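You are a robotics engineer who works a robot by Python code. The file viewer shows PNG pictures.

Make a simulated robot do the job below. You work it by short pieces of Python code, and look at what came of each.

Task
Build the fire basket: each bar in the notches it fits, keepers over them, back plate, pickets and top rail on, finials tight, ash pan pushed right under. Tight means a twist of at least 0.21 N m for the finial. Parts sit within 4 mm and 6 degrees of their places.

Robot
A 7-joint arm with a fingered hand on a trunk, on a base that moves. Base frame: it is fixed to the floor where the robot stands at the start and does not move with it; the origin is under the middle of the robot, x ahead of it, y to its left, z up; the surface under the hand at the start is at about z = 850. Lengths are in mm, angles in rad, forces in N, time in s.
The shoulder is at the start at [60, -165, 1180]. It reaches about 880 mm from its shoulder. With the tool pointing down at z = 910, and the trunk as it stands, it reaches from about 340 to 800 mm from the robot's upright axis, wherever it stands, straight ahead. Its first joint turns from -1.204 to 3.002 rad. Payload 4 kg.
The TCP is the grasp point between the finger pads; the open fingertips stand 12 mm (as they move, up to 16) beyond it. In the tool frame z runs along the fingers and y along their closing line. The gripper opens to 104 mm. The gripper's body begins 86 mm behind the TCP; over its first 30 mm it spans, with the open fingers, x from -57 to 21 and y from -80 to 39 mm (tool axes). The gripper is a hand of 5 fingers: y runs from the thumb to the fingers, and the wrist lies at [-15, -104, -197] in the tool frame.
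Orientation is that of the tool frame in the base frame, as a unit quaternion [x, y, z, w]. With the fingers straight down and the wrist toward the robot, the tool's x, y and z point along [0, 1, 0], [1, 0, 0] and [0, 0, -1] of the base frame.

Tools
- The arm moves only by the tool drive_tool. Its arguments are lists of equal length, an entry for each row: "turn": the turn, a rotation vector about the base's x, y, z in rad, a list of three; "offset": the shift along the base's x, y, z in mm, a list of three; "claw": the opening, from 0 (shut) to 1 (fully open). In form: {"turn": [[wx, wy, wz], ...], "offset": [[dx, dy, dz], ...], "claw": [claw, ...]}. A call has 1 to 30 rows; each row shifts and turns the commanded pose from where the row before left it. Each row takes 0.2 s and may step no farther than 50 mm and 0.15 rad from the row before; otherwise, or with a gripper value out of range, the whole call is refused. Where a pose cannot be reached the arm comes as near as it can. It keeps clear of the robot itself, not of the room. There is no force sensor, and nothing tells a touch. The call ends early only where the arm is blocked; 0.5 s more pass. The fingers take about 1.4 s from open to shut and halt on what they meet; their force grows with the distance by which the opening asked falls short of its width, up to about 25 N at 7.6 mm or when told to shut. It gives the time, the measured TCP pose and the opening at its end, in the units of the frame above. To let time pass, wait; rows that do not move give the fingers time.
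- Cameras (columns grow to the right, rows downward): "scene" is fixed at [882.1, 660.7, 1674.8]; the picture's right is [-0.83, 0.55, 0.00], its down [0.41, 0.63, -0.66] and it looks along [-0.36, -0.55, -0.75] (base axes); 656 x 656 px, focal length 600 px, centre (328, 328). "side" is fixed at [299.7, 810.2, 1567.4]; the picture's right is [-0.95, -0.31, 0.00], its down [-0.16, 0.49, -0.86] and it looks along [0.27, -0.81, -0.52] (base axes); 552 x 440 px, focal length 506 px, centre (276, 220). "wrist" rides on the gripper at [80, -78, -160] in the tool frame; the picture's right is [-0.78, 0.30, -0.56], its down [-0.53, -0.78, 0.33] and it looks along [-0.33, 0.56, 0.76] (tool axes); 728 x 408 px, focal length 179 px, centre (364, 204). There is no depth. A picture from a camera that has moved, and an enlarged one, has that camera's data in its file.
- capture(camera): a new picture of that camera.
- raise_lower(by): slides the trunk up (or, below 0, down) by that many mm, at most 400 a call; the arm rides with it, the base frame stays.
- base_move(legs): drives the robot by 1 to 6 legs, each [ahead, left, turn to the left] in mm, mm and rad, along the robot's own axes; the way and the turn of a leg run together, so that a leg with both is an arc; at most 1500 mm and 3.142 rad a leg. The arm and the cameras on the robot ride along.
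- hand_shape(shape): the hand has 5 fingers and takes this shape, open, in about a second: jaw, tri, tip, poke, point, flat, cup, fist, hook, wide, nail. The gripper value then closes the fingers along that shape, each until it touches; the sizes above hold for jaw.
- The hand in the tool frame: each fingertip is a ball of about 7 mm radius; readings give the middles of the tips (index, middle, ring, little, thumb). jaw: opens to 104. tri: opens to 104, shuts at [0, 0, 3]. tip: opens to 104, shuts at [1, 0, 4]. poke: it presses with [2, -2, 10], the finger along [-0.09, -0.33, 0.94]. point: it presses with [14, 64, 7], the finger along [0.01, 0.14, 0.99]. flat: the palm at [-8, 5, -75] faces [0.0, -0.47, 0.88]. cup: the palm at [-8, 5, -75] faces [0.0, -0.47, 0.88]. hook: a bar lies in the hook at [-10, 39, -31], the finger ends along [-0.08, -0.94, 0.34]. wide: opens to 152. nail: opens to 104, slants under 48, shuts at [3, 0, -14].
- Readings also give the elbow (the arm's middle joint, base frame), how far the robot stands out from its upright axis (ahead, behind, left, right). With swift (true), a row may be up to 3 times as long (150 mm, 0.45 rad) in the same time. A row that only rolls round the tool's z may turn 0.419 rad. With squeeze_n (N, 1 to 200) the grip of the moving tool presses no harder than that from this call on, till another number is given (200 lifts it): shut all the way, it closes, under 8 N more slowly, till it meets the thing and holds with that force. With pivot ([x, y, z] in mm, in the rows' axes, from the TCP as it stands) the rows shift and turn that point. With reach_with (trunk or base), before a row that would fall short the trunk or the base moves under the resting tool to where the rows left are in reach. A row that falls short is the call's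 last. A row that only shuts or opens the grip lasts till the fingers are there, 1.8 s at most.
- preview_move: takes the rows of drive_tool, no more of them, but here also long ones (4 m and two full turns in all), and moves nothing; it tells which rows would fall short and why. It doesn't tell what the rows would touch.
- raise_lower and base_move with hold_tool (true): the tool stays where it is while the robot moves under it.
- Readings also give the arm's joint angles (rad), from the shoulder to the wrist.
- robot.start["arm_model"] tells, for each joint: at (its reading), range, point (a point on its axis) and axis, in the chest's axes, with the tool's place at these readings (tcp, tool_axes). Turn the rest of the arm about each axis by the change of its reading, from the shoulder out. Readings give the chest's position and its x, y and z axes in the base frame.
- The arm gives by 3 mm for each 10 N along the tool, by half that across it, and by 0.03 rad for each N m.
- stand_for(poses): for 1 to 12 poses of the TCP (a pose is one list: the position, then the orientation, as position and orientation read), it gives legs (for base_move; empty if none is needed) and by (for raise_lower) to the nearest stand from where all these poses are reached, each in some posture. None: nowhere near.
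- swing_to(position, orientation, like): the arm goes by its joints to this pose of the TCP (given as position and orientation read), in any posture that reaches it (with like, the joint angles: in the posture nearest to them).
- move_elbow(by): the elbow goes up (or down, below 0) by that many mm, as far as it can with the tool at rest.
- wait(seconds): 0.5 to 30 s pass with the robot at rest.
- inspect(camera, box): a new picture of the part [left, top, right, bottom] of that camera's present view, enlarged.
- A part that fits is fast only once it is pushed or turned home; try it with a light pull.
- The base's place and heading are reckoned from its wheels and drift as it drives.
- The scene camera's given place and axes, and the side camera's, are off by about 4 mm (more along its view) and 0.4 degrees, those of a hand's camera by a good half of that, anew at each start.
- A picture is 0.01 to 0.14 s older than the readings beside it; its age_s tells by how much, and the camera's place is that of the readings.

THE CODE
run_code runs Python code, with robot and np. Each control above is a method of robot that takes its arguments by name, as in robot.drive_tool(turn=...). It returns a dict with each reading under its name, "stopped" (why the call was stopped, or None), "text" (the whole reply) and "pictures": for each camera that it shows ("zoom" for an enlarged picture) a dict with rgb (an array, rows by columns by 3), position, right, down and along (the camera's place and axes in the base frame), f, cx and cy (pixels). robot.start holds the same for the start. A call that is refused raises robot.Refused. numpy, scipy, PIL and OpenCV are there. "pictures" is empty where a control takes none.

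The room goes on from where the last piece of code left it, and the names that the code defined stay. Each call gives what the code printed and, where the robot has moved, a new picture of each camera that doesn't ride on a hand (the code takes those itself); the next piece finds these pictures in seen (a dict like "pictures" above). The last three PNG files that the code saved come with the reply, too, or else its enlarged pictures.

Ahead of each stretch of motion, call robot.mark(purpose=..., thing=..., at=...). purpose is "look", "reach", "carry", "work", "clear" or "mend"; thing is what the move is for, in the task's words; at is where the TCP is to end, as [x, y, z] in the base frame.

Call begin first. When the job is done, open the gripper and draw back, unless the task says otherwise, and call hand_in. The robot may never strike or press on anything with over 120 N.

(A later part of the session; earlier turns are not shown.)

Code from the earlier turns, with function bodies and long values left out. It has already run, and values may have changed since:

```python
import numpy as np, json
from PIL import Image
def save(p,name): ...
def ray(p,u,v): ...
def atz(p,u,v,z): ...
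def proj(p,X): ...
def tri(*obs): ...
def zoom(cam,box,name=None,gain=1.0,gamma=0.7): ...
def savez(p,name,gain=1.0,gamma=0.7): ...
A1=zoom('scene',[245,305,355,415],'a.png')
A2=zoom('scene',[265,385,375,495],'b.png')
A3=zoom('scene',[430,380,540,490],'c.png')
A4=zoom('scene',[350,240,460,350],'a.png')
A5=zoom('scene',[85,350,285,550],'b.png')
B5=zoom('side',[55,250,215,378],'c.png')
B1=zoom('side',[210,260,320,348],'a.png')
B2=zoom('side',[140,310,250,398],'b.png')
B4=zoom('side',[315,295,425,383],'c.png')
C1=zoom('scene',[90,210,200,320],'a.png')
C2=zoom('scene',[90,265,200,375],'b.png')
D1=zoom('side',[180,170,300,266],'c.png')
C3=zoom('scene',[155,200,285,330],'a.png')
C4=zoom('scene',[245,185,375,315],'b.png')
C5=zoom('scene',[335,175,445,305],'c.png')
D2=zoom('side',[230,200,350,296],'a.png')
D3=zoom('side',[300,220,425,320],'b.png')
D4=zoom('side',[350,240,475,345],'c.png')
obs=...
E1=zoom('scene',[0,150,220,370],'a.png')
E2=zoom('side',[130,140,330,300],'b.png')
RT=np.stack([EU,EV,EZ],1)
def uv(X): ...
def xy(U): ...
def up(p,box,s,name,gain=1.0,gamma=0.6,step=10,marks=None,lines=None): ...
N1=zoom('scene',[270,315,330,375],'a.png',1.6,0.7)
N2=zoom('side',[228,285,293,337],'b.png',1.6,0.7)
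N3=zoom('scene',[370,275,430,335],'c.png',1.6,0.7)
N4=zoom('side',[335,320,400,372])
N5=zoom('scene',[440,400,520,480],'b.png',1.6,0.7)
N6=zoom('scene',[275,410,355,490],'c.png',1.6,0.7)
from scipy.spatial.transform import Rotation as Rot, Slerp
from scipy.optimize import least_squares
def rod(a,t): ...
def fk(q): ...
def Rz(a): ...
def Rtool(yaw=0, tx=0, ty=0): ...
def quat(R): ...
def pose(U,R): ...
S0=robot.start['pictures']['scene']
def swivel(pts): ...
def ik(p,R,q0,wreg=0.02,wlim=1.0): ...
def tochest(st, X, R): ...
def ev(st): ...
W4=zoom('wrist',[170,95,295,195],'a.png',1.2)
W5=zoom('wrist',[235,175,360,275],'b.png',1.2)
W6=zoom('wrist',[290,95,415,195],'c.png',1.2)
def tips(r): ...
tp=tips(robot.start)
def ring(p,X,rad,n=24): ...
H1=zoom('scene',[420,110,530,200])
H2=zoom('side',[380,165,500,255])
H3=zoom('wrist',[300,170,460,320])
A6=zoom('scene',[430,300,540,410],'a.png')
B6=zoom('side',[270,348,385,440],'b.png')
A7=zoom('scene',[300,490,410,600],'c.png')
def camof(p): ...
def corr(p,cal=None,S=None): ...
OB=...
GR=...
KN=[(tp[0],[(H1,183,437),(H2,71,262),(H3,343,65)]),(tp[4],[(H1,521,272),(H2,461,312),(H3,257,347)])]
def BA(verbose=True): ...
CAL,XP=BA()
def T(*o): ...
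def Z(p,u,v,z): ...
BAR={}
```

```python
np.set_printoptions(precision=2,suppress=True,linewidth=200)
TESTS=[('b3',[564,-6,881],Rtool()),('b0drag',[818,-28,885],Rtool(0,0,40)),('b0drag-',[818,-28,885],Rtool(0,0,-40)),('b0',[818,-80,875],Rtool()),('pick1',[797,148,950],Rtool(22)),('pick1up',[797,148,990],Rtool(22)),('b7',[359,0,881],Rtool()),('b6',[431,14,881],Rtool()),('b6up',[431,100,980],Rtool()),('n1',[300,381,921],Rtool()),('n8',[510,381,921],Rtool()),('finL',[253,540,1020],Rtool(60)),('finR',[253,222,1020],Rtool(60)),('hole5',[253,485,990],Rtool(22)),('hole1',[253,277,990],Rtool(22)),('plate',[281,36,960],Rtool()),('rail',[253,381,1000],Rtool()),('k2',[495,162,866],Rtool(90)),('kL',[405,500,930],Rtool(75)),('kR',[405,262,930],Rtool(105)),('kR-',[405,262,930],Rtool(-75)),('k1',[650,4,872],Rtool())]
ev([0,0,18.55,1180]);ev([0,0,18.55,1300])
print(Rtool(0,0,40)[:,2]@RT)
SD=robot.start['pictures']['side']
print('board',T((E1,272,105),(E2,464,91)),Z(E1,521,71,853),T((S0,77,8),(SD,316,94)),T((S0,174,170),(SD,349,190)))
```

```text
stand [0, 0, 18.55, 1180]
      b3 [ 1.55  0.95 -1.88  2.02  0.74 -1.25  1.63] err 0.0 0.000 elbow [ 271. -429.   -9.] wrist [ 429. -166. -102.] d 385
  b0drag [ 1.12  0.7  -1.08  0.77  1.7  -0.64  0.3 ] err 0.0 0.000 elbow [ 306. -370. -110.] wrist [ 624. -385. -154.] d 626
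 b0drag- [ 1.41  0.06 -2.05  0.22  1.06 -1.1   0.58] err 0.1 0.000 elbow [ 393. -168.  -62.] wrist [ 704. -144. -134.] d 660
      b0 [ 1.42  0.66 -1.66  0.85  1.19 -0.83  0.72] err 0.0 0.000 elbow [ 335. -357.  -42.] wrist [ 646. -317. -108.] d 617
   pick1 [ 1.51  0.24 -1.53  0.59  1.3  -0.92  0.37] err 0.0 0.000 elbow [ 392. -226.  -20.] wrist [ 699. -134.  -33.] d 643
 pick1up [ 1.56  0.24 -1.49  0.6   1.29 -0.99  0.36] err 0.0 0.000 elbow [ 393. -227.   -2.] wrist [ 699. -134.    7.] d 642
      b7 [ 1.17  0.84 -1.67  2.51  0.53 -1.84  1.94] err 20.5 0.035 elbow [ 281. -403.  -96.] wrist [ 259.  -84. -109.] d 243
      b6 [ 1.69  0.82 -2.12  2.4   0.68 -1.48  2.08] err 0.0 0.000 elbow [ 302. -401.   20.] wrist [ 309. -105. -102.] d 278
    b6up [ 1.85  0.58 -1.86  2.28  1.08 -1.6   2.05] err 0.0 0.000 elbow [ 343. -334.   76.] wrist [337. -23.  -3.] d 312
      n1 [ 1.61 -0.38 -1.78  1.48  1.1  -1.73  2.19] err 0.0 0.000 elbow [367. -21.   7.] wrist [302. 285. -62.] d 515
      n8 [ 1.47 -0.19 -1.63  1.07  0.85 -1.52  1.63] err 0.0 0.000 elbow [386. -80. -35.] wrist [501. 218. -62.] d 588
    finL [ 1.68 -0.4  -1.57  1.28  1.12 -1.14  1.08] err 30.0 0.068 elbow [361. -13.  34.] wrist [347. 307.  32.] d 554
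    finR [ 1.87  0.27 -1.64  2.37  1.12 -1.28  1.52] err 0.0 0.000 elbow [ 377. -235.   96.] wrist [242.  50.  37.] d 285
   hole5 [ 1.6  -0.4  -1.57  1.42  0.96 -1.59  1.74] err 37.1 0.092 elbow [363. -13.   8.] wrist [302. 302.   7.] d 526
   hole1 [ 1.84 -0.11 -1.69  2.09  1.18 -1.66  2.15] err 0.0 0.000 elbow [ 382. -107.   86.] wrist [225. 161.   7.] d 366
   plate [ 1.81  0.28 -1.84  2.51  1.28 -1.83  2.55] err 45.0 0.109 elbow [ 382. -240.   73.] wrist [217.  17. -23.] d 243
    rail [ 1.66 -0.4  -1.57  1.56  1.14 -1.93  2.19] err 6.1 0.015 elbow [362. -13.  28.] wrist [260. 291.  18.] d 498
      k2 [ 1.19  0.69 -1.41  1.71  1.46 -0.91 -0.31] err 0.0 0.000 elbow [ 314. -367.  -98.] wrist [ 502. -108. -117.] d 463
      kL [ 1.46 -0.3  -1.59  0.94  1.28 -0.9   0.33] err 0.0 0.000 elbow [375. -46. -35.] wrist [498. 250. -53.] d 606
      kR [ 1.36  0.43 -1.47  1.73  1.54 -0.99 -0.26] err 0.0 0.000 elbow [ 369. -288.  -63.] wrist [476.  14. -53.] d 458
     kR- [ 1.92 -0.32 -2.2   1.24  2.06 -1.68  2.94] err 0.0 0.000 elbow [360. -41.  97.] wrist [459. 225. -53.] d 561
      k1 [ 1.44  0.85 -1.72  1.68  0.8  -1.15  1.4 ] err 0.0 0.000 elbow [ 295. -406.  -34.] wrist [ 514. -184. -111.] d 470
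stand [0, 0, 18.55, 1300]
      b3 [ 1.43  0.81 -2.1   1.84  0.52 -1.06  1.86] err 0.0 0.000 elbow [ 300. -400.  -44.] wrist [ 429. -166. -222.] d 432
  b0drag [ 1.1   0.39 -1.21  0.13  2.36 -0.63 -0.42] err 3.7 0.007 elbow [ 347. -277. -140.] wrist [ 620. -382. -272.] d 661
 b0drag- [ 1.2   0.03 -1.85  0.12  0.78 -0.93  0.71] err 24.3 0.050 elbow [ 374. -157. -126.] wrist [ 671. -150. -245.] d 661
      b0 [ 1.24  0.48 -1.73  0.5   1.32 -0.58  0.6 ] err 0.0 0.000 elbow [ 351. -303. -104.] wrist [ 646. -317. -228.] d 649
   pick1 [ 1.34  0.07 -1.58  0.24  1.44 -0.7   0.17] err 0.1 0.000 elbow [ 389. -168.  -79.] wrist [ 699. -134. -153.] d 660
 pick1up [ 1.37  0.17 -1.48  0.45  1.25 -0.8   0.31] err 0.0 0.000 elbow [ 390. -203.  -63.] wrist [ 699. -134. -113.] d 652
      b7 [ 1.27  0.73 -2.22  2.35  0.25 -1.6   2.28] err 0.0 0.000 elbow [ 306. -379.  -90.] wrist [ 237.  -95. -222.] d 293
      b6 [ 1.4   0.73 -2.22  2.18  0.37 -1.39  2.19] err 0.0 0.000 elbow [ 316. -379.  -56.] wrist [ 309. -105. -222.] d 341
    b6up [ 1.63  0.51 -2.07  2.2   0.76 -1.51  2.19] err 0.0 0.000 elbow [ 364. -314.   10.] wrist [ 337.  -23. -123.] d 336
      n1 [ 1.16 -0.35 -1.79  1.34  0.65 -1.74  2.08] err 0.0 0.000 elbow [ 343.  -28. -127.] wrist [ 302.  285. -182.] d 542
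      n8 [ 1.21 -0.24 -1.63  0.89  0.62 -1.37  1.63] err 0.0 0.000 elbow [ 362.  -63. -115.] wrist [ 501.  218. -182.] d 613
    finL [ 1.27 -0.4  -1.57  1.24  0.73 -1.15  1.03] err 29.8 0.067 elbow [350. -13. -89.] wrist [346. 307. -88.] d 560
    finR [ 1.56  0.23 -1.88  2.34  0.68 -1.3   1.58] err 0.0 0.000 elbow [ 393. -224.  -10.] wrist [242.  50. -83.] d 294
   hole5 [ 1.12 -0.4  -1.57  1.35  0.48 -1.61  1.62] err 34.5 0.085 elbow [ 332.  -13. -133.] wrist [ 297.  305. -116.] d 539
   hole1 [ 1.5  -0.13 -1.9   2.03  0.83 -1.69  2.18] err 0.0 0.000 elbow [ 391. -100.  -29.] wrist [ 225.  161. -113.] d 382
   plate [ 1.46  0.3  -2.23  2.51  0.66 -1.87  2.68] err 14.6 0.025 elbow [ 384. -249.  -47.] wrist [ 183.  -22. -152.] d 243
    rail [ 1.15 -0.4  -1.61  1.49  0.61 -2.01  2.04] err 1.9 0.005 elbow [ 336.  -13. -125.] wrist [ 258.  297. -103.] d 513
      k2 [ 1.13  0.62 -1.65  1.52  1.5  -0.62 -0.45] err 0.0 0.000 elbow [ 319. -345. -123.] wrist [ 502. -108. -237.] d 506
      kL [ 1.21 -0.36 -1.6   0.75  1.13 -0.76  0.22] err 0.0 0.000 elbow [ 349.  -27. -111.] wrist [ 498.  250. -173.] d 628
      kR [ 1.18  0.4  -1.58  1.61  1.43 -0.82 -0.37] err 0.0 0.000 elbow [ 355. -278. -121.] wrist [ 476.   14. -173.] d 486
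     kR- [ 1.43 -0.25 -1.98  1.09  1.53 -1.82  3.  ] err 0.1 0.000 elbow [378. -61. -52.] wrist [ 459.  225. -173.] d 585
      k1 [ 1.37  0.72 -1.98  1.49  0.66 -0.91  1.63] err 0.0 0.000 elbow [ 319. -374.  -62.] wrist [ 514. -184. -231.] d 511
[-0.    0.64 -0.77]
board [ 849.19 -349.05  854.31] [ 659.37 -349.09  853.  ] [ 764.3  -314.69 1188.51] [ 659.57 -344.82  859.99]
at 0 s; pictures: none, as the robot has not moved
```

```python
CMD=dict(p=np.array(robot.start['position'],float),R=Rot.from_quat(robot.start['orientation']).as_matrix(),claw=1.0)
STAND=[np.eye(3),np.zeros(3)]   # true = R@reported + t
def w2r(U,R): return STAND[0].T@(xy(U)-STAND[1]),STAND[0].T@R
def r2w(p,R): return uv(STAND[0]@p+STAND[1]),STAND[0]@R
def prev(lst):
    p,R=CMD['p'],CMD['R'];turn=[];off=[]
    for U,Rw in lst:
        p2,R2=w2r(U,Rw);turn.append(Rot.from_matrix(R2@R.T).as_rotvec().tolist());off.append((p2-p).tolist());p,R=p2,R2
    r=robot.preview_move(turn=turn,offset=off,claw=[CMD['claw']]*len(lst));print(r['text']);return r
R0_=Rtool()
r=prev([([564,-6,950],R0_),([564,-6,881],R0_),([510,100,1000],R0_),([510,381,980],R0_),([510,381,921],R0_),([300,381,960],R0_),([300,381,921],R0_)])
print(r.keys())
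r=prev([([564,-6,1000],R0_),([818,-80,1020],Rtool(0,0,40)),([818,-28,885],Rtool(0,0,40)),([818,-168,885],Rtool(0,0,10)),([818,-80,875],R0_),([818,-80,1020],R0_)])
r=prev([([431,14,1000],R0_),([431,14,881],R0_),([359,0,950],R0_),([359,0,881],R0_)])
```

```text
every row is in reach
fingertips at the last pose, as now bent (base frame): [[462.0, 254.0, 919.0], [457.0, 237.0, 918.0], [452.0, 221.0, 922.0], [445.0, 207.0, 941.0], [349.0, 285.0, 920.0]]
dict_keys(['stopped', 'text', 'every row is in reach', 'fingertips at the last pose, as now bent (base frame)', 'pictures'])
every row is in reach
fingertips at the last pose, as now bent (base frame): [[806.0, -348.0, 1018.0], [802.0, -365.0, 1017.0], [796.0, -381.0, 1021.0], [790.0, -394.0, 1040.0], [693.0, -317.0, 1019.0]]
would fall short: row 3, 4 (row 3: joint 4 at its end (1 is at the shoulder); short by 64.0 mm and 0.0 rad; the last pose is in reach with the trunk moved by 100.0 mm; with reach_with the robot looks for a place from which the rows are in reach)
fingertips at the last pose, as now bent (base frame): [[396.0, -126.0, 879.0], [392.0, -143.0, 878.0], [387.0, -159.0, 882.0], [380.0, -173.0, 901.0], [284.0, -95.0, 880.0]]
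at 0 s; pictures: scene, side
```

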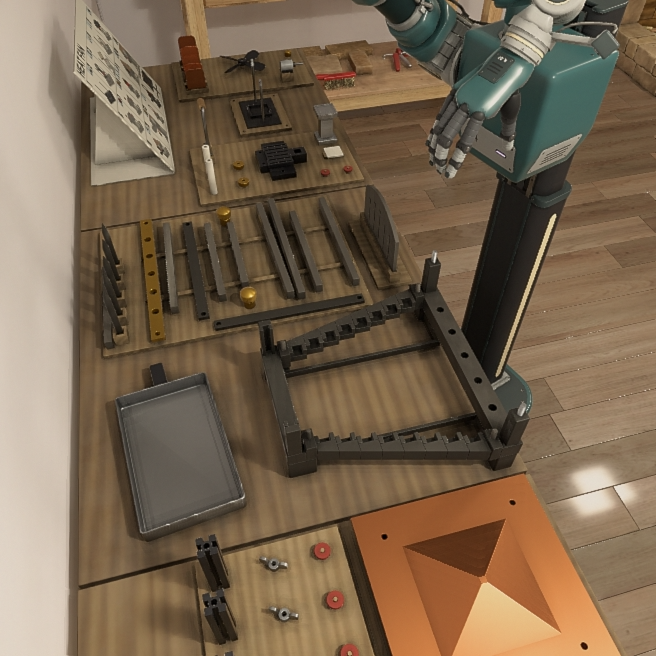

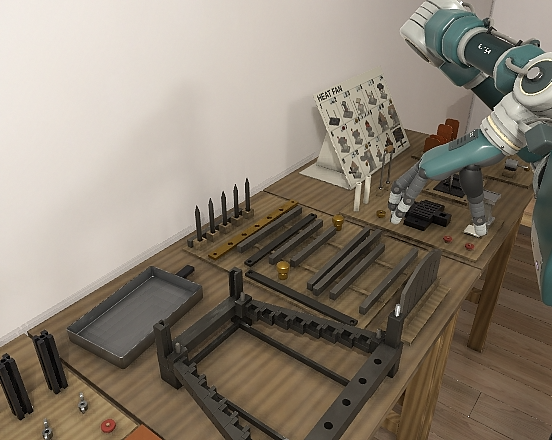

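```python
LAST={'r':robot.start}
def cur():  # commanded pose in table axes
    return r2w(CMD['p'],CMD['R'])
def meas(r=None):
    r=r or LAST['r']; return r2w(np.array(r['position'],float),Rot.from_quat(r['orientation']).as_matrix())
def tipsW(r=None):
    r=r or LAST['r'];U,R=meas(r);return U+np.array(r['fingertips'])@(RT.T@R).T
def plan(wps,v=42,w=0.135,blend=40,acc=0.3,vend=None):
    # wps: (U,R or None,claw or None[,blend])
    U,R=cur();K=[(U,R,CMD['claw'],0)]
    for wp in wps:
        wp=list(wp)+[None]*(4-len(wp))
        K.append((np.array(wp[0],float),K[-1][1] if wp[1] is None else wp[1],K[-1][2] if wp[2] is None else wp[2],blend if wp[3] is None else wp[3]))
    n=len(K)-1
    rv=[Rot.from_matrix(K[i+1][1]@K[i][1].T).as_rotvec() for i in range(n)]
    L=np.array([max(np.linalg.norm(K[i+1][0]-K[i][0]),np.linalg.norm(rv[i])*v/w,1e-3) for i in range(n)])
    S=np.r_[0,np.cumsum(L)];b=[0]+[min(K[i][3],L[i-1]*(0.5 if i>1 else 0.75),L[i]*(0.5 if i<n-1 else 0.75)) for i in range(1,n)]+[0]
    def ramp(x,bb):
        if bb<=0: return np.maximum(x,0)
        return np.where(x<-bb,0,np.where(x>bb,x,(x+bb)**2/(4*bb)))
    s=np.linspace(0,S[-1],2000)
    F=np.array([(ramp(s-S[i],b[i])-ramp(s-S[i+1],b[i+1]))/L[i] for i in range(n)]).T
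    dP=np.array([K[i+1][0]-K[i][0] for i in range(n)]);P=K[0][0]+F@dP
    ds=np.maximum(np.linalg.norm(np.diff(P,axis=0),axis=1)/v,np.linalg.norm(np.diff(F,axis=0)@np.array(rv),axis=1)/w)+1e-9
    m=np.r_[0,np.cumsum(ds)]
    sp=np.minimum(1,np.minimum(np.sqrt(2*acc*(m+1e-4)),np.sqrt(2*acc*(0.6 if vend is None else vend)*(m[-1]-m+1e-4))))
    t=np.r_[0,np.cumsum(ds/(0.5*(sp[1:]+sp[:-1])))];N=max(1,int(np.ceil(t[-1])))
    out=[]
    for tt in np.linspace(0,t[-1],N+1)[1:]:
        f=np.array([np.interp(tt,t,F[:,i]) for i in range(n)]);Rr=K[0][1]
        for i in range(n): Rr=Rot.from_rotvec(rv[i]*f[i]).as_matrix()@Rr
        out.append((K[0][0]+f@dP,Rr,float(np.clip(K[0][2]+f@np.diff([k[2] for k in K]),0,1))))
    return out
def rows(pl):
    p,R=CMD['p'],CMD['R'];turn=[];off=[];cl=[]
    for U,Rw,c in pl:
        p2,R2=w2r(U,Rw);turn.append(Rot.from_matrix(R2@R.T).as_rotvec().tolist());off.append((p2-p).tolist());cl.append(c);p,R=p2,R2
    return turn,off,cl,p,R
def status(r):
    U,R=meas(r);Uc,Rc=cur()
    print('t',r['clock'],'meas',U,'meas-cmd',U-Uc,'rot(mrad)',(RT.T@Rot.from_matrix(R@Rc.T).as_rotvec()*1e3).round(0),'gap',r['finger_gap'],'q',np.array(r['joint angles']),'stopped:',r['stopped'])
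def sync(r):
    LAST['r']=r;CMD['p']=np.array(r['position'],float);CMD['R']=Rot.from_quat(r['orientation']).as_matrix()
def run(pl,**kw):
    for i in range(0,len(pl),30):
        turn,off,cl,p,R=rows(pl[i:i+30])
        r=robot.drive_tool(turn=turn,offset=off,claw=cl,**kw);LAST['r']=r
        CMD.update(p=p,R=R,claw=cl[-1]);status(r)
        if r['stopped'] or 'short' in r['text']:
            print(r['text']);raise RuntimeError('stopped')
    return r
def go(wps,v=42,w=0.135,blend=40,acc=0.3,vend=None,**kw): return run(plan(wps,v,w,blend,acc,vend),**kw)
def grip(c,**kw):
    U,R=cur();return run([(U,R,c)],**kw)
def mark(purpose,thing,U): robot.mark(purpose=purpose,thing=thing,at=[float(a) for a in w2r(U,np.eye(3))[0]])
def C(p): return corr(p,None,STAND)
def view(cam,U,half,asp=None):
    # enlarged picture centred on table point U, half width in mm
    base={'scene':S0,'side':SD}.get(cam) or robot.capture(camera='wrist')['pictures']['wrist']
    c=C(base);X=xy(U);q=proj(c,X);h,w_=base['rgb'].shape[:2]
    hw=max(half*base['f']/((X-c['position'])@c['along']),w_/12);hh=hw*h/w_
    hw=min(hw,w_/2);hh=min(hh,h/2)
    l=int(round(np.clip(q[0]-hw,0,w_-2*hw)));t=int(round(np.clip(q[1]-hh,0,h-2*hh)))
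    p=robot.inspect(camera=cam,box=[l,t,min(w_,int(round(l+2*hw))),min(h,int(round(t+2*hh)))])['pictures']['zoom'];p['raw']=dict(p);c=C(p);return c
def show(p,name,lines=None,marks=None,gain=1.2,gamma=0.7,s=1):
    h,w_=p['rgb'].shape[:2];up(p,(0,0,w_,h),s,name,gain,gamma,0,marks,lines)
def tiprings(p,r=None): return sum([ring(p,xy(t),7) for t in tipsW(r)],[])
c=BAR['b3']['c']
mark('reach','bar',[c[0],c[1],881])
r=go([([c[0],c[1],1000],R0_,0.36,70),([c[0],c[1],912],R0_,0.36)])
print(r['text'])
Va=view('scene',[c[0],c[1],915],90);Vb=view('side',[c[0],c[1],915],90);Vc=view('wrist',[c[0],c[1],890],130)
for p,n in [(Va,'a.png'),(Vb,'b.png'),(Vc,'c.png')]: show(p,n,tiprings(p));print(proj(p,xy(tipsW())))
```

```text
t 4.7 meas [563.18  -5.73 913.1 ] meas-cmd [-0.87  0.22  1.1 ] rot(mrad) [ 8. -3.  3.] gap 36.2 q [ 1.75  0.94 -2.02  2.07  0.83 -1.23  1.67] stopped: None
clock: 4.7
position: [532.1, -184.6, 913.1]
orientation: [0.811, 0.585, 0.004, -0.001]
finger_gap: 36.2
shape: jaw
fingertips: [[6.1, 25.7, 4.8], [-11.1, 26.1, 3.4], [-26.5, 26.3, -0.3], [-43.0, 28.6, -12.6], [-0.4, -26.9, 2.6]]
joint angles: [1.749, 0.935, -2.019, 2.066, 0.829, -1.234, 1.667]
elbow: [275.1, -426.5, 1212.3]
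joints allow a turn about the tool's z of: [1.745, -4.014]
trunk travel left (down, up): [-675.0, 235.0]
robot x, y, heading: [-0.4, -0.8, -0.001]
stands out: [592.0, 240.0, 240.0, 506.0]
chest position: [3.1, -2.9, 1183.1]
chest axes: [[1.0, 0.0, -0.0024], [0.0, 1.0, 0.0029], [0.0024, -0.0029, 1.0]]
[[255.48 369.7 ]
 [245.77 333.1 ]
 [236.72 294.9 ]
 [217.41 235.29]
 [412.83 324.59]]
[[214.94 222.84]
 [238.07 201.59]
 [259.01 177.91]
 [277.83 133.86]
 [335.3  254.75]]
[[398.39 125.01]
 [437.8  147.34]
 [475.79 165.33]
 [532.89 174.43]
 [367.41 274.66]]
at 5 s; pictures: scene, side, a.png, b.png, c.png
```

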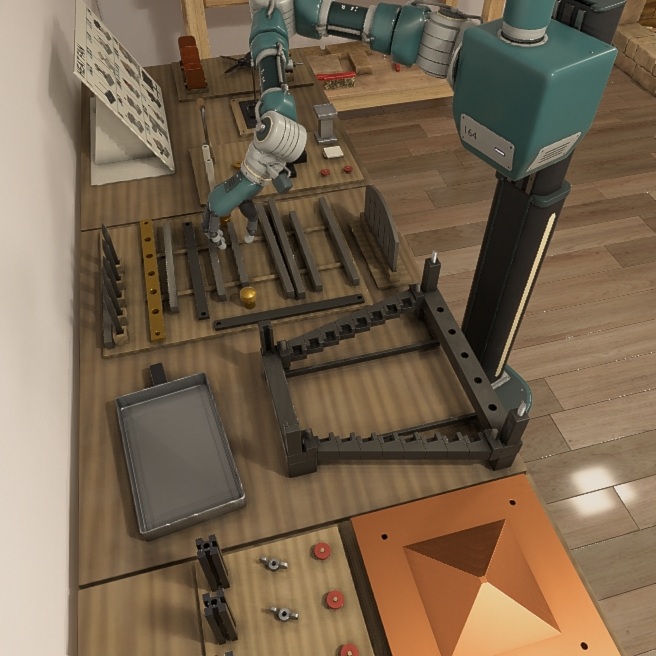

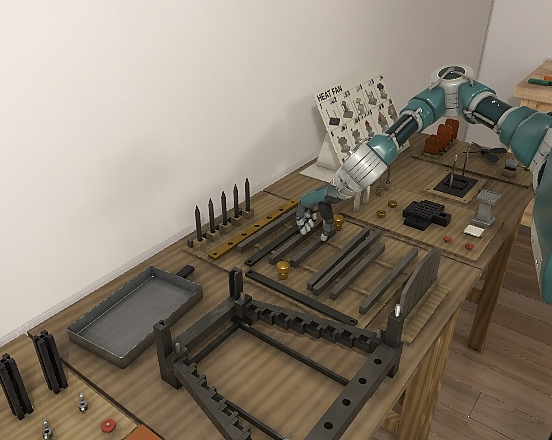

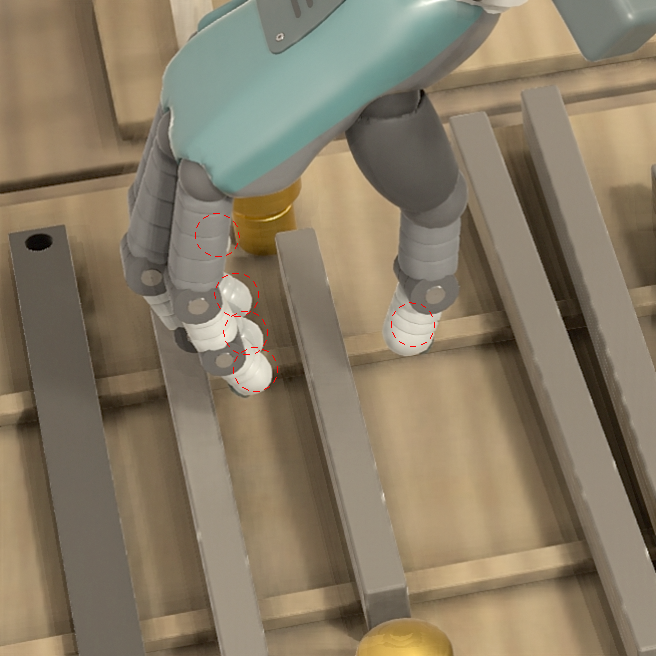

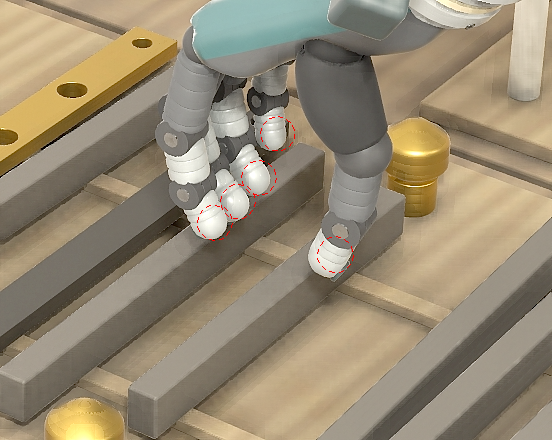

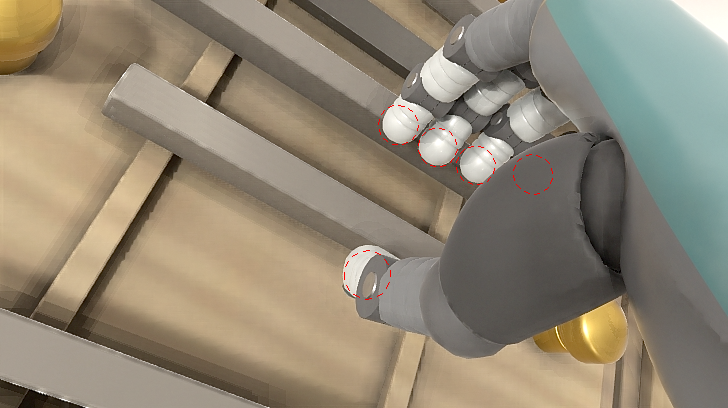

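```python
RB=Rtool(0,0,6)
r=go([([c[0]+0.7,c[1]+1,896],RB,0.27,8),([c[0]+0.7,c[1]+1,882],RB,0.27)],acc=0.15)
r=grip(0.0)
print(r['fingertips']);print(tipsW())
Va=view('scene',[c[0],c[1],885],90);Vb=view('side',[c[0],c[1],885],90);Vc=view('wrist',[c[0],c[1],885],130)
for p,n in [(Va,'a.png'),(Vb,'b.png'),(Vc,'c.png')]: show(p,n,tiprings(p))
```

```text
t 6.6 meas [564.28  -3.36 884.9 ] meas-cmd [-0.47  1.59  2.9 ] rot(mrad) [ 3. -4. -1.] gap 27.3 q [ 1.71  0.98 -2.06  2.06  0.74 -1.11  1.75] stopped: None
t 8.2 meas [563.47  -5.   883.8 ] meas-cmd [-1.29 -0.05  1.8 ] rot(mrad) [ 3. -1.  1.] gap 6.7 q [ 1.7   0.98 -2.06  2.06  0.74 -1.1   1.75] stopped: None
[[8.5, 11.9, 3.7], [-10.4, 11.0, 3.3], [-27.1, 10.4, 0.1], [-42.6, 8.5, -11.6], [1.8, -11.4, 3.2]]
[[575.36   3.85 881.05]
 [574.48 -14.98 879.41]
 [573.89 -31.93 880.8 ]
 [571.99 -48.6  890.76]
 [552.07  -2.88 880.8 ]]
at 8 s; pictures: scene, side, a.png, b.png, c.png
```

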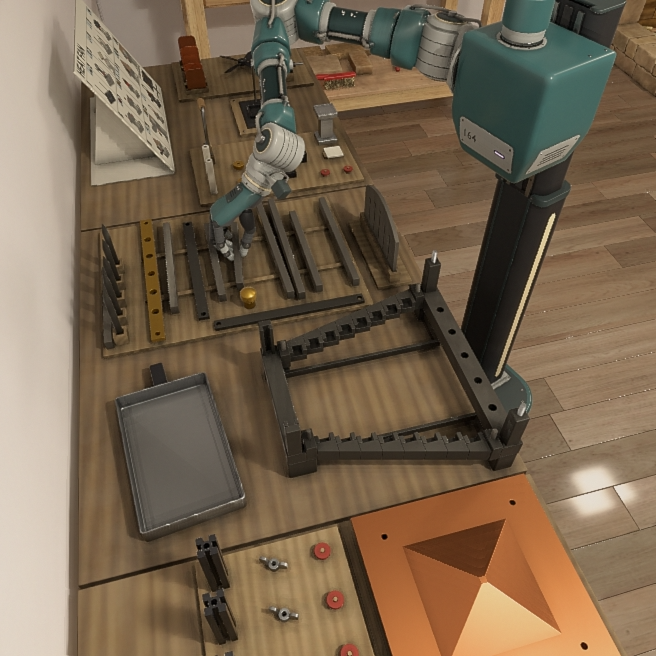

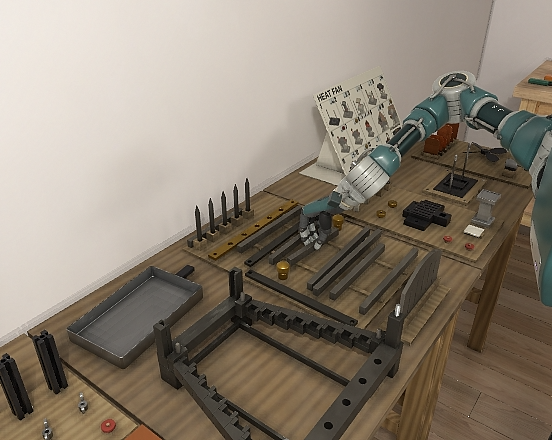

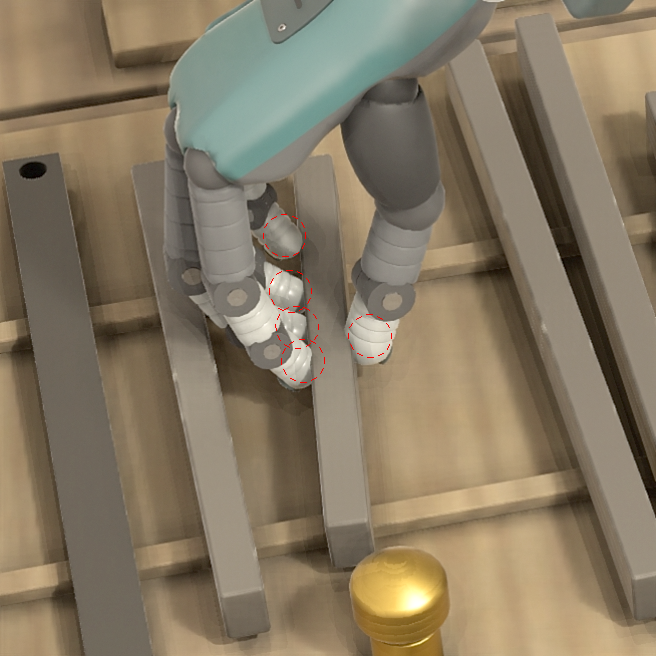

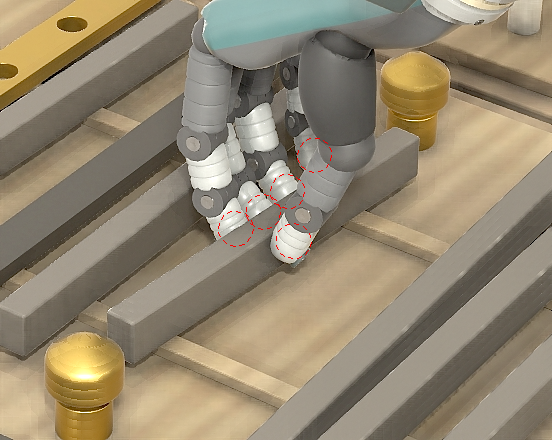

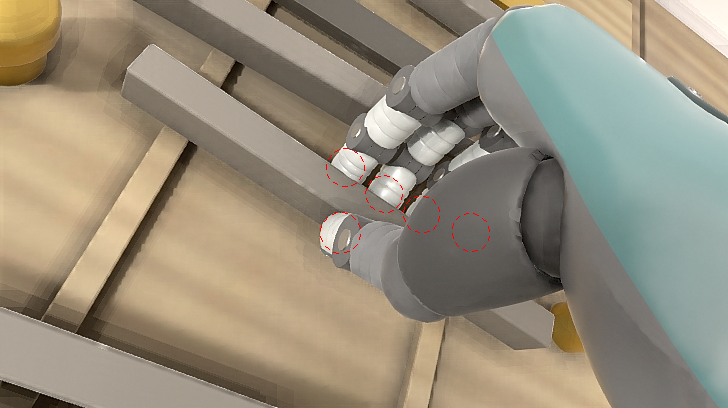

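```python
from scipy.ndimage import gaussian_filter, map_coordinates
from scipy.optimize import minimize
def boxedges(dims):
    h=np.array(dims)/2;E=[]
    for ax in range(3):
        a,b=[i for i in range(3) if i!=ax]
        for sa in(-1,1):
            for sb in(-1,1):
                p=np.zeros(3);p[a]=sa*h[a];p[b]=sb*h[b];q=p.copy();p[ax]=-h[ax];q[ax]=h[ax]
                n1=np.zeros(3);n1[a]=sa;n2=np.zeros(3);n2[b]=sb;E.append((p,q,n1,n2))
    return E
def Rp(x): return Rot.from_euler('ZXY',[x[3],x[4],x[5]],degrees=True).as_matrix()  # yaw, about u, about v
def visedges(p,x,dims):
    R=Rp(x);o=(uv(p['position'])-x[:3])@R;out=[]
    for a,b,n1,n2 in boxedges(dims):
        m=(a+b)/2;k=int((o-m)@n1>0)+int((o-m)@n2>0)
        if k: out.append((a,b,k))
    return out
def boxlines(p,x,dims,col=(0,255,0),dash=True):
    R=Rp(x);L=[]
    for a,b,k in visedges(p,x,dims):
        n=max(1,int(np.linalg.norm(b-a)/3)) if dash else 1
        n+=(n+1)%2
        for i in range(0,n,2): L.append((xy(x[:3]+R@(a+(b-a)*i/n)),xy(x[:3]+R@(a+(b-a)*(i+1)/n)),col))
    return L
def grads(p,sig):
    key='g%.1f'%sig
    if key not in p:
        a=np.log(np.asarray(p['rgb']).astype(np.float32)+12)
        ch=[a.mean(2),(a[...,0]-a[...,2])*0.8]
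        p[key]=[(gaussian_filter(c,sig,order=(0,1))*sig,gaussian_filter(c,sig,order=(1,0))*sig) for c in ch]
    return p[key]
def samples(p,x,dims,keep):
    S=[];D=[];G=[];g=0
    for a,b,k in visedges(p,x,dims):
        Ln=np.linalg.norm(b-a);d=(b-a)/Ln;st=0.7 if Ln<40 else 2.0
        t=np.arange(1.5,Ln-1.4,st);P=a+t[:,None]*d
        if keep is not None: P=P[keep(P)]
        if len(P)==0: continue
        q=proj(p,xy(x[:3]+P@Rp(x).T));h,w_=p['rgb'].shape[:2];P=P[(q[:,0]>8)&(q[:,0]<w_-8)&(q[:,1]>8)&(q[:,1]<h-8)]
        for i in range(0,len(P),8):
            S+=list(P[i:i+8]);D+=[d]*len(P[i:i+8]);G+=[g]*len(P[i:i+8]);g+=1
    return np.array(S),np.array(D),np.array(G)
def score(x,views,SS,sig,dims0=None,dims=None):
    R=Rp(x);tot=0
    for p,(S,D,G) in zip(views,SS):
        if len(S)==0: continue
        if dims is not None: S=S*(np.array(dims)/dims0)
        X=xy(x[:3]+S@R.T);q=proj(p,X);q2=proj(p,X+xy(D@R.T));t=q2-q;t/=np.linalg.norm(t,axis=1)[:,None]
        e=0
        for gx,gy in grads(p,sig):
            val=map_coordinates(gx,[q[:,1]-.5,q[:,0]-.5],order=1)*(-t[:,1])+map_coordinates(gy,[q[:,1]-.5,q[:,0]-.5],order=1)*t[:,0]
            e=e+(np.bincount(G,val)/8)**2
        tot+=np.tanh(np.sqrt(e)/0.08).sum()
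    return tot
def fitbox(views,x0,dims,keep=None,sd=(1.5,1.5,1.5,1,1,2),n=14,fitdims=False,seed=0):
    x0=np.array(x0,float);sd=np.array(sd,float);SS=[samples(p,x0,dims,keep) for p in views];rng=np.random.default_rng(seed);best=[]
    sc=np.array([1,1,1,57/(max(dims)/2),57/(max(dims)/2),4.]) if np.argmax(dims)==1 else np.array([1,1,1,57/(max(dims)/2),4,57/(max(dims)/2)])
    pri=lambda x:0.15*np.sum(((x-x0)/sd)**2)
    cand=[x0+rng.normal(size=6)*sd*(i>0) for i in range(400)]
    cs=[score(x,views,SS,3.0)-pri(x) for x in cand]
    for i in np.argsort(cs)[::-1][:n//3+1]:
        x=cand[i]
        for sig in (3.0,1.3):
            s=minimize(lambda y:-score(x+y*sc,views,SS,sig)+pri(x+y*sc),np.zeros(6),method='Nelder-Mead',options=dict(initial_simplex=np.r_[np.zeros((1,6)),np.eye(6)*sig*0.25],xatol=0.03,fatol=0.03,maxfev=350));x=x+s.x*sc
        best.append((s.fun,x))
    best.sort(key=lambda a:a[0]);x=best[0][1]
    print('fit',x,'score %.1f of %d'%(-best[0][0],sum(len(np.unique(s[2])) for s in SS)),'others',[(round(-float(b[0]),1),round(float(np.abs((b[1]-x)/sc).max()),1)) for b in best[1:]])
    if fitdims:
        d0=np.array(dims,float)
        s=minimize(lambda y:-score(x+y[:6]*sc,views,SS,1.3,d0,d0+y[6:]),np.zeros(9),method='Nelder-Mead',options=dict(initial_simplex=np.r_[np.zeros((1,9)),np.eye(9)*0.6],xatol=0.02,fatol=0.02,maxfev=1500))
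        print('with dims',x+s.x[:6]*sc,d0+s.x[6:],-s.fun)
    return x
def tile(items,name,sz=330,cols=None,gain=1.3,gamma=0.7):
    # items: (pic, centre U, half mm, lines)
    ims=[]
    for p,U,half,L in items:
        X=xy(U);q=proj(p,X);hp=half*p['f']/((X-p['position'])@p['along'])
        l,t=int(q[0]-hp),int(q[1]-hp);n=int(2*hp)
        up(p,(l,t,l+n,t+n),sz/n,'/tmp/_t.bmp',gain,gamma,0,None,L);ims.append(Image.open('/tmp/_t.bmp').copy())
    cols=cols or min(3,len(ims));rws=(len(ims)+cols-1)//cols;im=Image.new('RGB',(cols*sz,rws*sz))
    for i,a in enumerate(ims): im.paste(a,((i%cols)*sz,(i//cols)*sz))
    im.save(name)
def barviews(x,dims,wrist=True):
    R=Rp(x);h=dims[1]/2;e=[x[:3]+R@[0,s*(h-15),0] for s in(1,-1)]
    V=[view('scene',e[0],60),view('scene',e[1],60),view('side',e[0],60),view('side',e[1],60)]
    if wrist: V.append(view('wrist',x[:3]+R@[0,h-25,0],90))
    return V,[e[0],e[1],e[0],e[1],e[0]]
keepbar=lambda P:(P[:,1]>25)|(P[:,1]<-65)
import time;t0=time.time()
x0=np.r_[c[0],c[1],874.5,0,0,0];dims=[13,183,19]
V,E=barviews(x0,dims)
x=fitbox(V,x0,dims,keepbar,fitdims=True);print(time.time()-t0)
tile([(p,e,30,boxlines(p,x,dims)) for p,e in zip(V,E)],'a.png')
```

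```text
fit [565.86  -6.27 873.88  -5.57  -0.09  -2.49] score 89.8 of 140 others [(89.8, 0.0), (89.8, 0.1), (89.5, 0.2), (70.3, 3.8)]
with dims [565.67  -6.4  874.    -5.54  -0.05  -1.38] [ 13.82 183.22  18.4 ] 98.79880544640235
5.529029369354248
at 8 s; pictures: a.png
```

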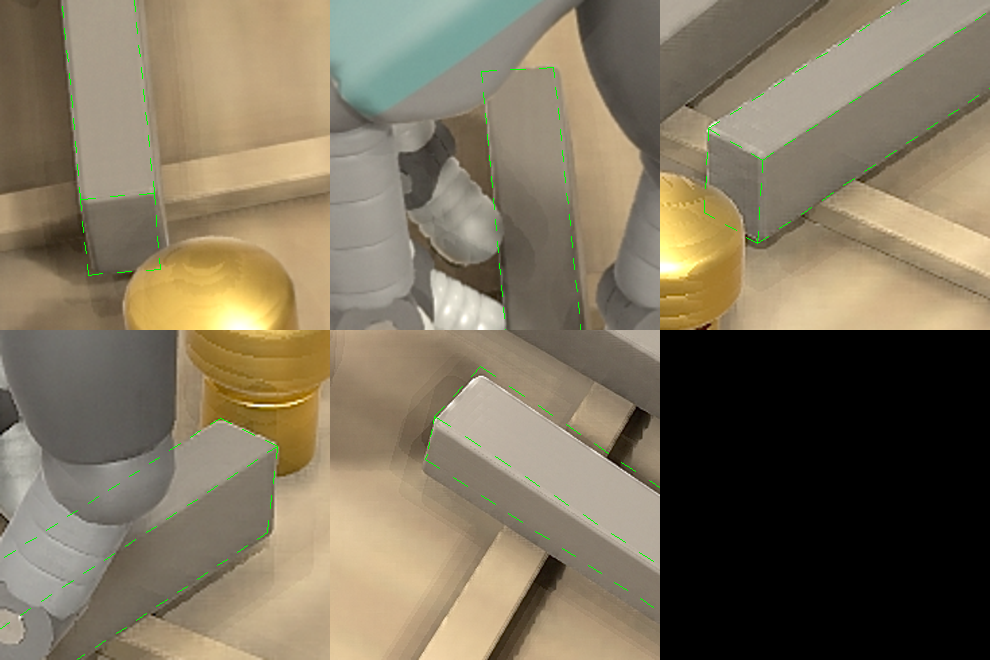

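```python
V0=381.2
NU={k:300.1+30*(k-1) for k in range(1,9)}
HOLD={}
def sethold(x):
    U,R=meas();Rt=RT.T@R
    HOLD['p']=Rt.T@(x[:3]-U);HOLD['R']=Rt.T@Rp(x)
    print('in hand',HOLD['p'])
def heldpose():
    U,R=meas();Rt=RT.T@R;e=Rot.from_matrix(Rt@HOLD['R']).as_euler('ZXY',degrees=True)
    return np.r_[U+Rt@HOLD['p'],e]
def toolfor(x,roll=True):
    x=np.array(x,float)
    if not roll: x[5]=heldpose()[5]
    Rt=Rp(x)@HOLD['R'].T;return x[:3]-Rt@HOLD['p'],RT@Rt
def offs():
    U,R=meas();Uc,Rc=cur();return U-Uc,R@Rc.T
def comp(U,R):
    d,dR=offs();return np.array(U)-d,dR.T@R
dims=[14,183.4,18.6]
x=np.array([565.7,-6.4,874.2,-5.55,0,0]);sethold(x)
Uh,Rh=toolfor([NU[8],V0,936,0,0,0]);print(Uh)
U,R=cur()
mark('carry','bar',Uh-[0,0,20])
r=go([(U+[0,0,75],R,0,35),([Uh[0]-4,170,1005],Rh,0,70),(Uh+[0,0,55],Rh,0,35),(Uh,Rh,0)])
print(r['fingertips'])
x0=heldpose();print(x0)
V,E=barviews(x0,dims)
x=fitbox(V[:4],x0,dims,keepbar)
tile([(p,e,30,boxlines(p,x,dims)) for p,e in zip(V,E)],'a.png')
```

```text
in hand [-2.42  2.22  9.4 ]
[507.74 382.37 945.6 ]
t 12.7 meas [506.62 382.23 946.2 ] meas-cmd [-1.12 -0.14  0.6 ] rot(mrad) [ 1. -1.  5.] gap 6.8 q [ 1.55 -0.08 -1.66  1.26  0.91 -1.41  1.69] stopped: None
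[[2.0, 12.5, 4.0], [-9.9, 9.9, 4.6], [-26.1, 6.9, -1.4], [-43.5, 6.5, -11.7], [0.3, -11.2, 2.8]]
[509.   381.08 936.6    0.28   0.04  -0.06]
fit [508.31 381.   936.15  -4.32   1.17   0.89] score 31.3 of 76 others [(30.4, 2.9), (30.4, 2.9), (30.4, 2.9), (30.3, 3.1)]
at 13 s; pictures: scene, side, a.png
```

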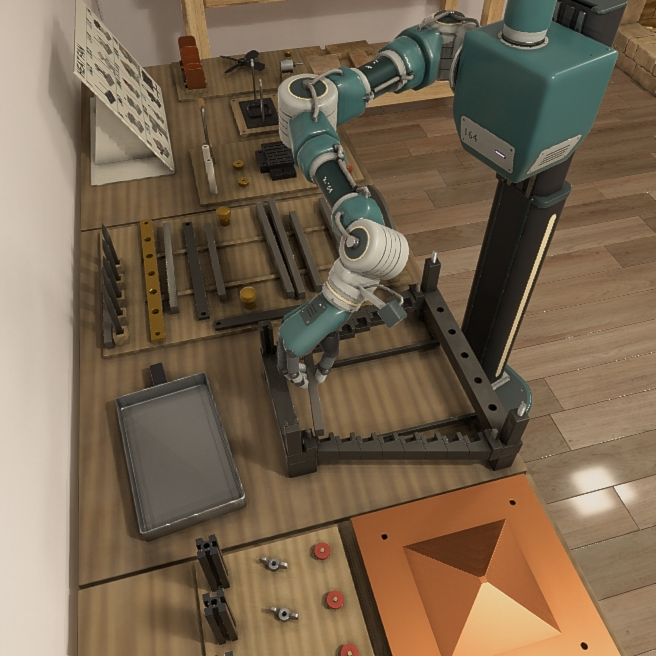

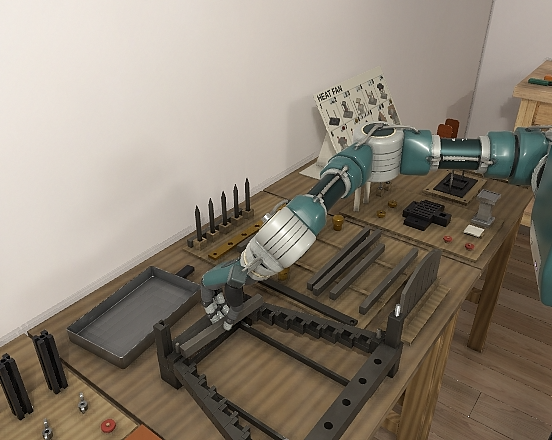

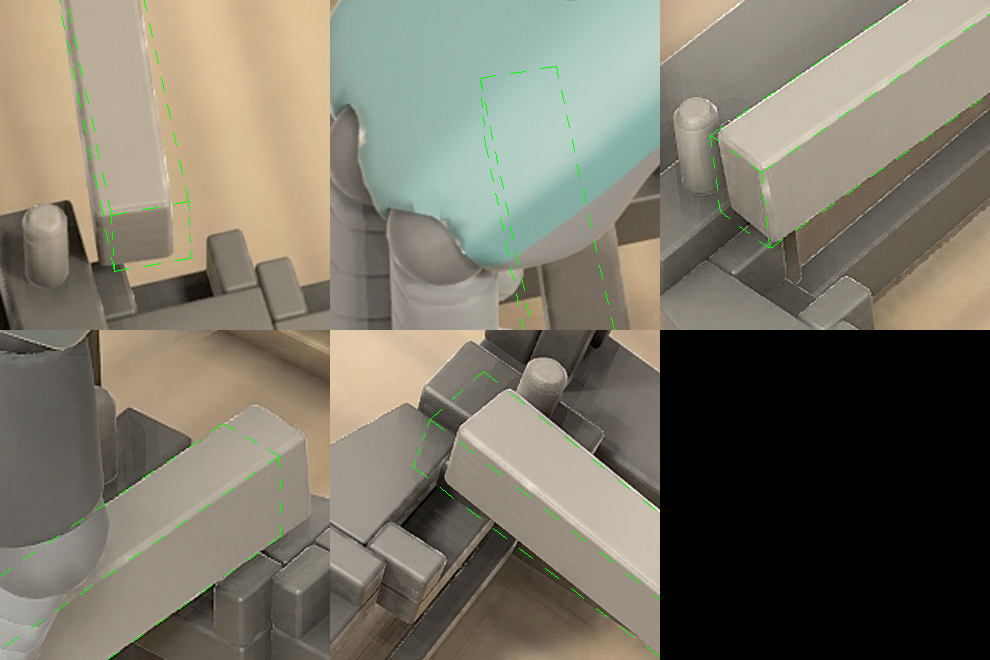

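```python
x1=np.array([508,377,936,-7,0,0.])
x=fitbox([V[0],V[2],V[3]],x1,dims,keepbar,sd=(3,3,3,2.5,2,3),n=20)
x=fitbox([V[0],V[2],V[3]],x,dims,keepbar)
xw=fitbox([V[0],V[2],V[3],V[4]],x,dims,keepbar)
tile([(p,e,30,boxlines(p,x,dims)) for p,e in zip(V,E)],'a.png')
Vc=view('wrist',x[:3],130);show(Vc,'b.png',tiprings(Vc))
Vb=view('side',x[:3],90);show(Vb,'c.png',tiprings(Vb))
```

```text
fit [506.56 378.46 937.83  -6.87  -2.     1.27] score 47.7 of 64 others [(47.7, 0.0), (47.7, 0.0), (47.7, 0.0), (47.7, 0.0), (47.7, 0.1), (46.2, 0.7)]
fit [506.51 378.46 937.88  -6.9   -2.04   1.29] score 48.0 of 64 others [(48.0, 0.0), (48.0, 0.0), (48.0, 0.1), (48.0, 0.0)]
fit [506.69 378.37 937.89  -6.85  -1.92   1.06] score 60.0 of 84 others [(60.0, 0.0), (60.0, 0.0), (60.0, 0.0), (60.0, 0.0)]
at 13 s; pictures: a.png, b.png, c.png
```

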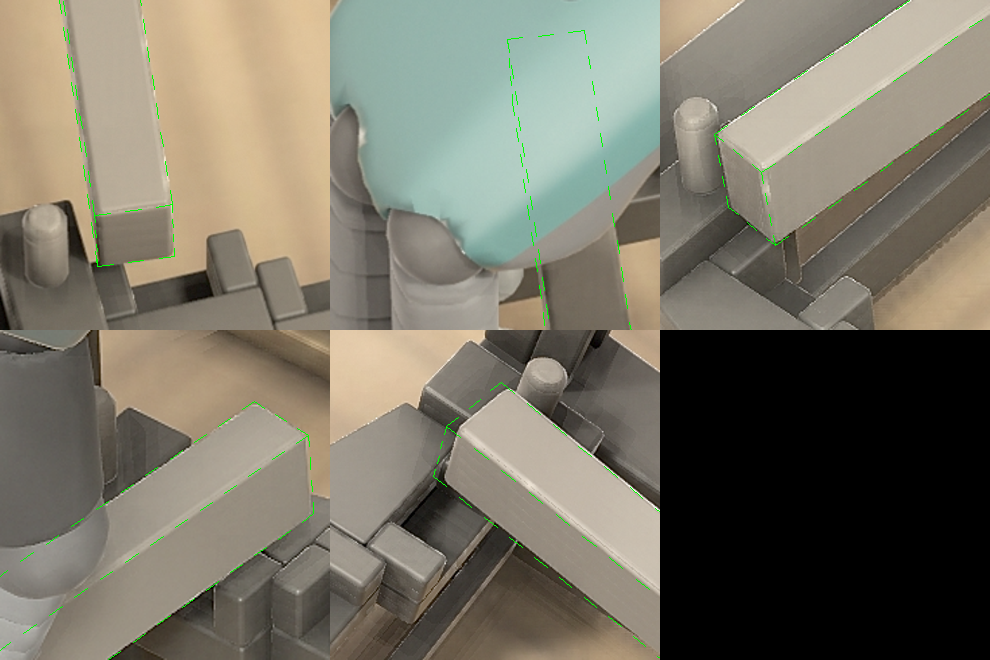

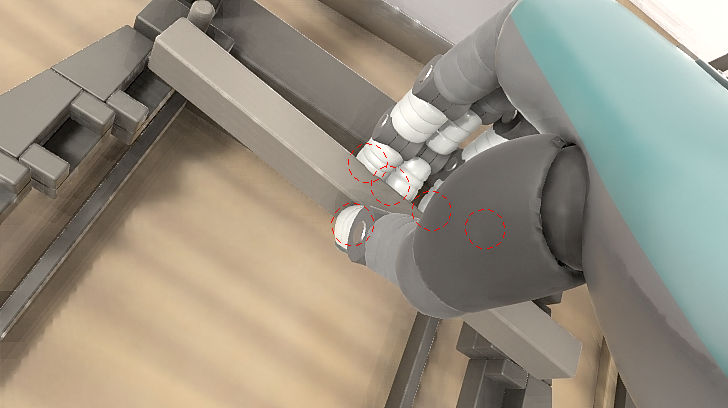

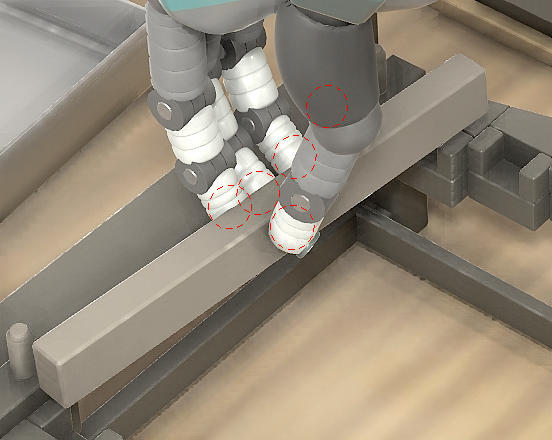

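```python
def notchlines(k,z=916.0):
    L=[];hl=92.8+8*(8-k)
    for s in(1,-1):
        a=[[NU[k]-8.1,V0+s*(hl-12),z],[NU[k]-8.1,V0+s*hl,z],[NU[k]+8.1,V0+s*hl,z],[NU[k]+8.1,V0+s*(hl-12),z]]
        L+=[(xy(a[i]),xy(a[i+1]),(255,0,255)) for i in range(3)]
    return L
sethold(x)
Uh,Rh=comp(*toolfor([NU[8],V0,928.5,0,0,x[5]]))
r=go([(Uh,Rh,0)],acc=0.15)
print(r['fingertips'])
x0=heldpose();print(x0)
V,E=barviews(x0,dims)
x=fitbox([V[0],V[2],V[3]],x0,dims,keepbar)
tile([(p,e,30,boxlines(p,x,dims)+notchlines(8)) for p,e in zip(V,E)],'a.png')
```

```text
in hand [-4.61 -0.51  7.87]
t 14.1 meas [510.22 384.39 938.3 ] meas-cmd [-0.65 -0.41  1.95] rot(mrad) [ 2. -4. -3.] gap 6.6 q [ 1.48 -0.03 -1.6   1.31  0.83 -1.34  1.59] stopped: None
[[6.6, 12.1, 4.2], [-9.7, 11.1, 4.3], [-27.4, 8.9, -0.1], [-43.5, 6.5, -11.7], [0.3, -11.2, 2.8]]
[510.57 380.94 929.85  -0.44   0.09   1.11]
fit [509.9  382.01 930.25   3.98   0.41   1.77] score 41.4 of 63 others [(41.4, 0.2), (41.4, 0.2), (41.3, 0.1), (40.4, 0.6)]
at 14 s; pictures: scene, side, a.png
```

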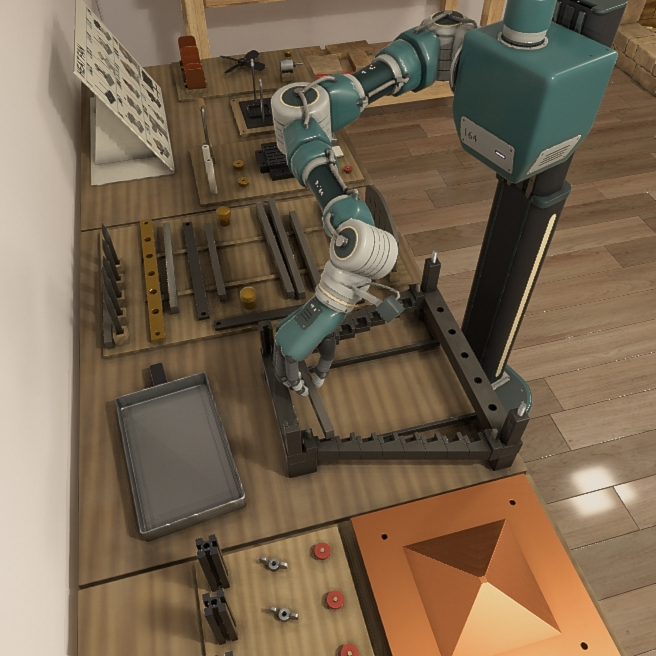

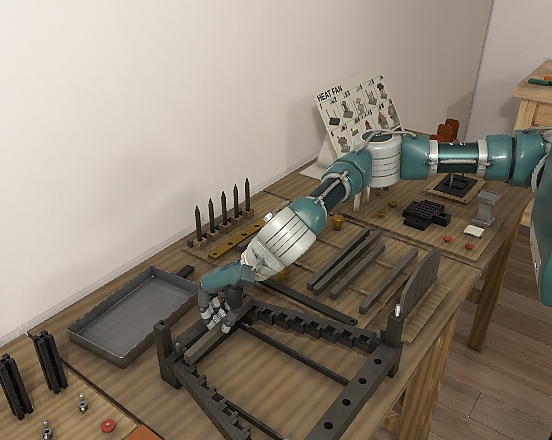

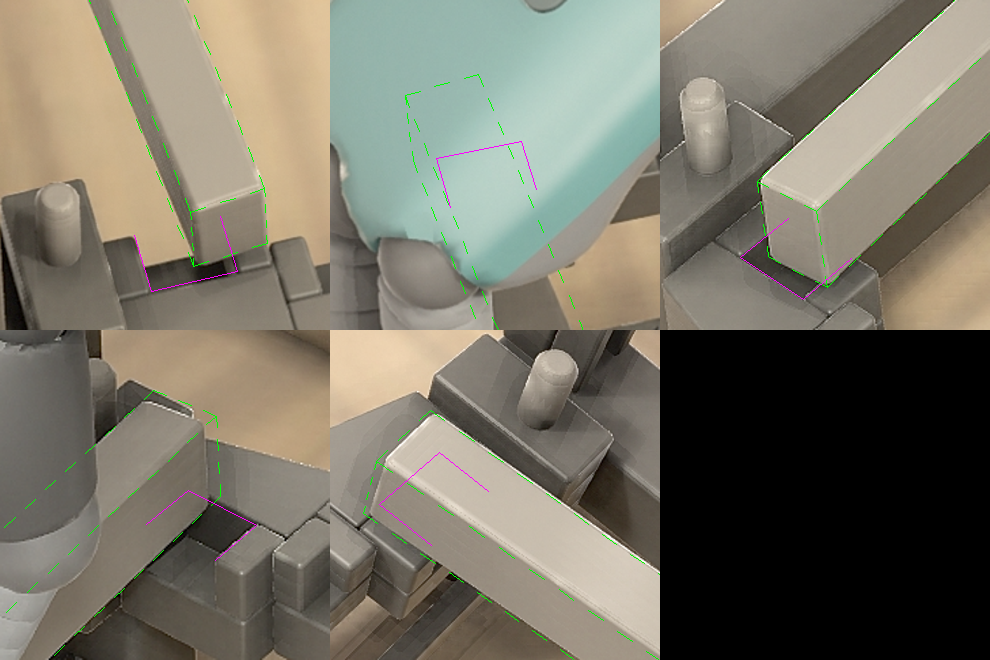

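```python
items=[]
for i in range(6):
    r=robot.capture(camera='scene'); print(r['clock'],r.get('fingertips'),r.get('finger_gap'))
    p=view('scene',E[0],60);items.append((p,E[0],30,boxlines(p,x,dims)+notchlines(8)))
    time.sleep(0.3)
tile(items,'a.png')
print(r['text'])
```

```text
Traceback (most recent call last):
  File "code31", line 4, in <module>
    r=robot.capture(camera='scene'); print(r['clock'],r.get('fingertips'),r.get('finger_gap'))
                                           ~^^^^^^^^^
KeyError: 'clock'
at 14 s; pictures: none, as the robot has not moved
```

```python
print(r['text'])
items=[]
for i in range(6):
    p=view('scene',E[0],60);items.append((p,E[0],30,boxlines(p,x,dims)+notchlines(8)));print(p['age_s'])
    time.sleep(0.3)
tile(items,'a.png')
V,E=barviews(x,dims)
x=fitbox([V[0],V[2],V[3]],x,dims,keepbar)
tile([(p,e,30,boxlines(p,x,dims)+notchlines(8)) for p,e in zip(V,E)],'b.png')
```

```text
taken
0.021
0.021
0.021
0.021
0.021
0.021
fit [510.12 382.11 929.87   4.23   0.7    2.35] score 44.7 of 63 others [(44.7, 0.0), (44.7, 0.0), (44.2, 0.5), (44.1, 0.4)]
at 14 s; pictures: a.png, b.png
```

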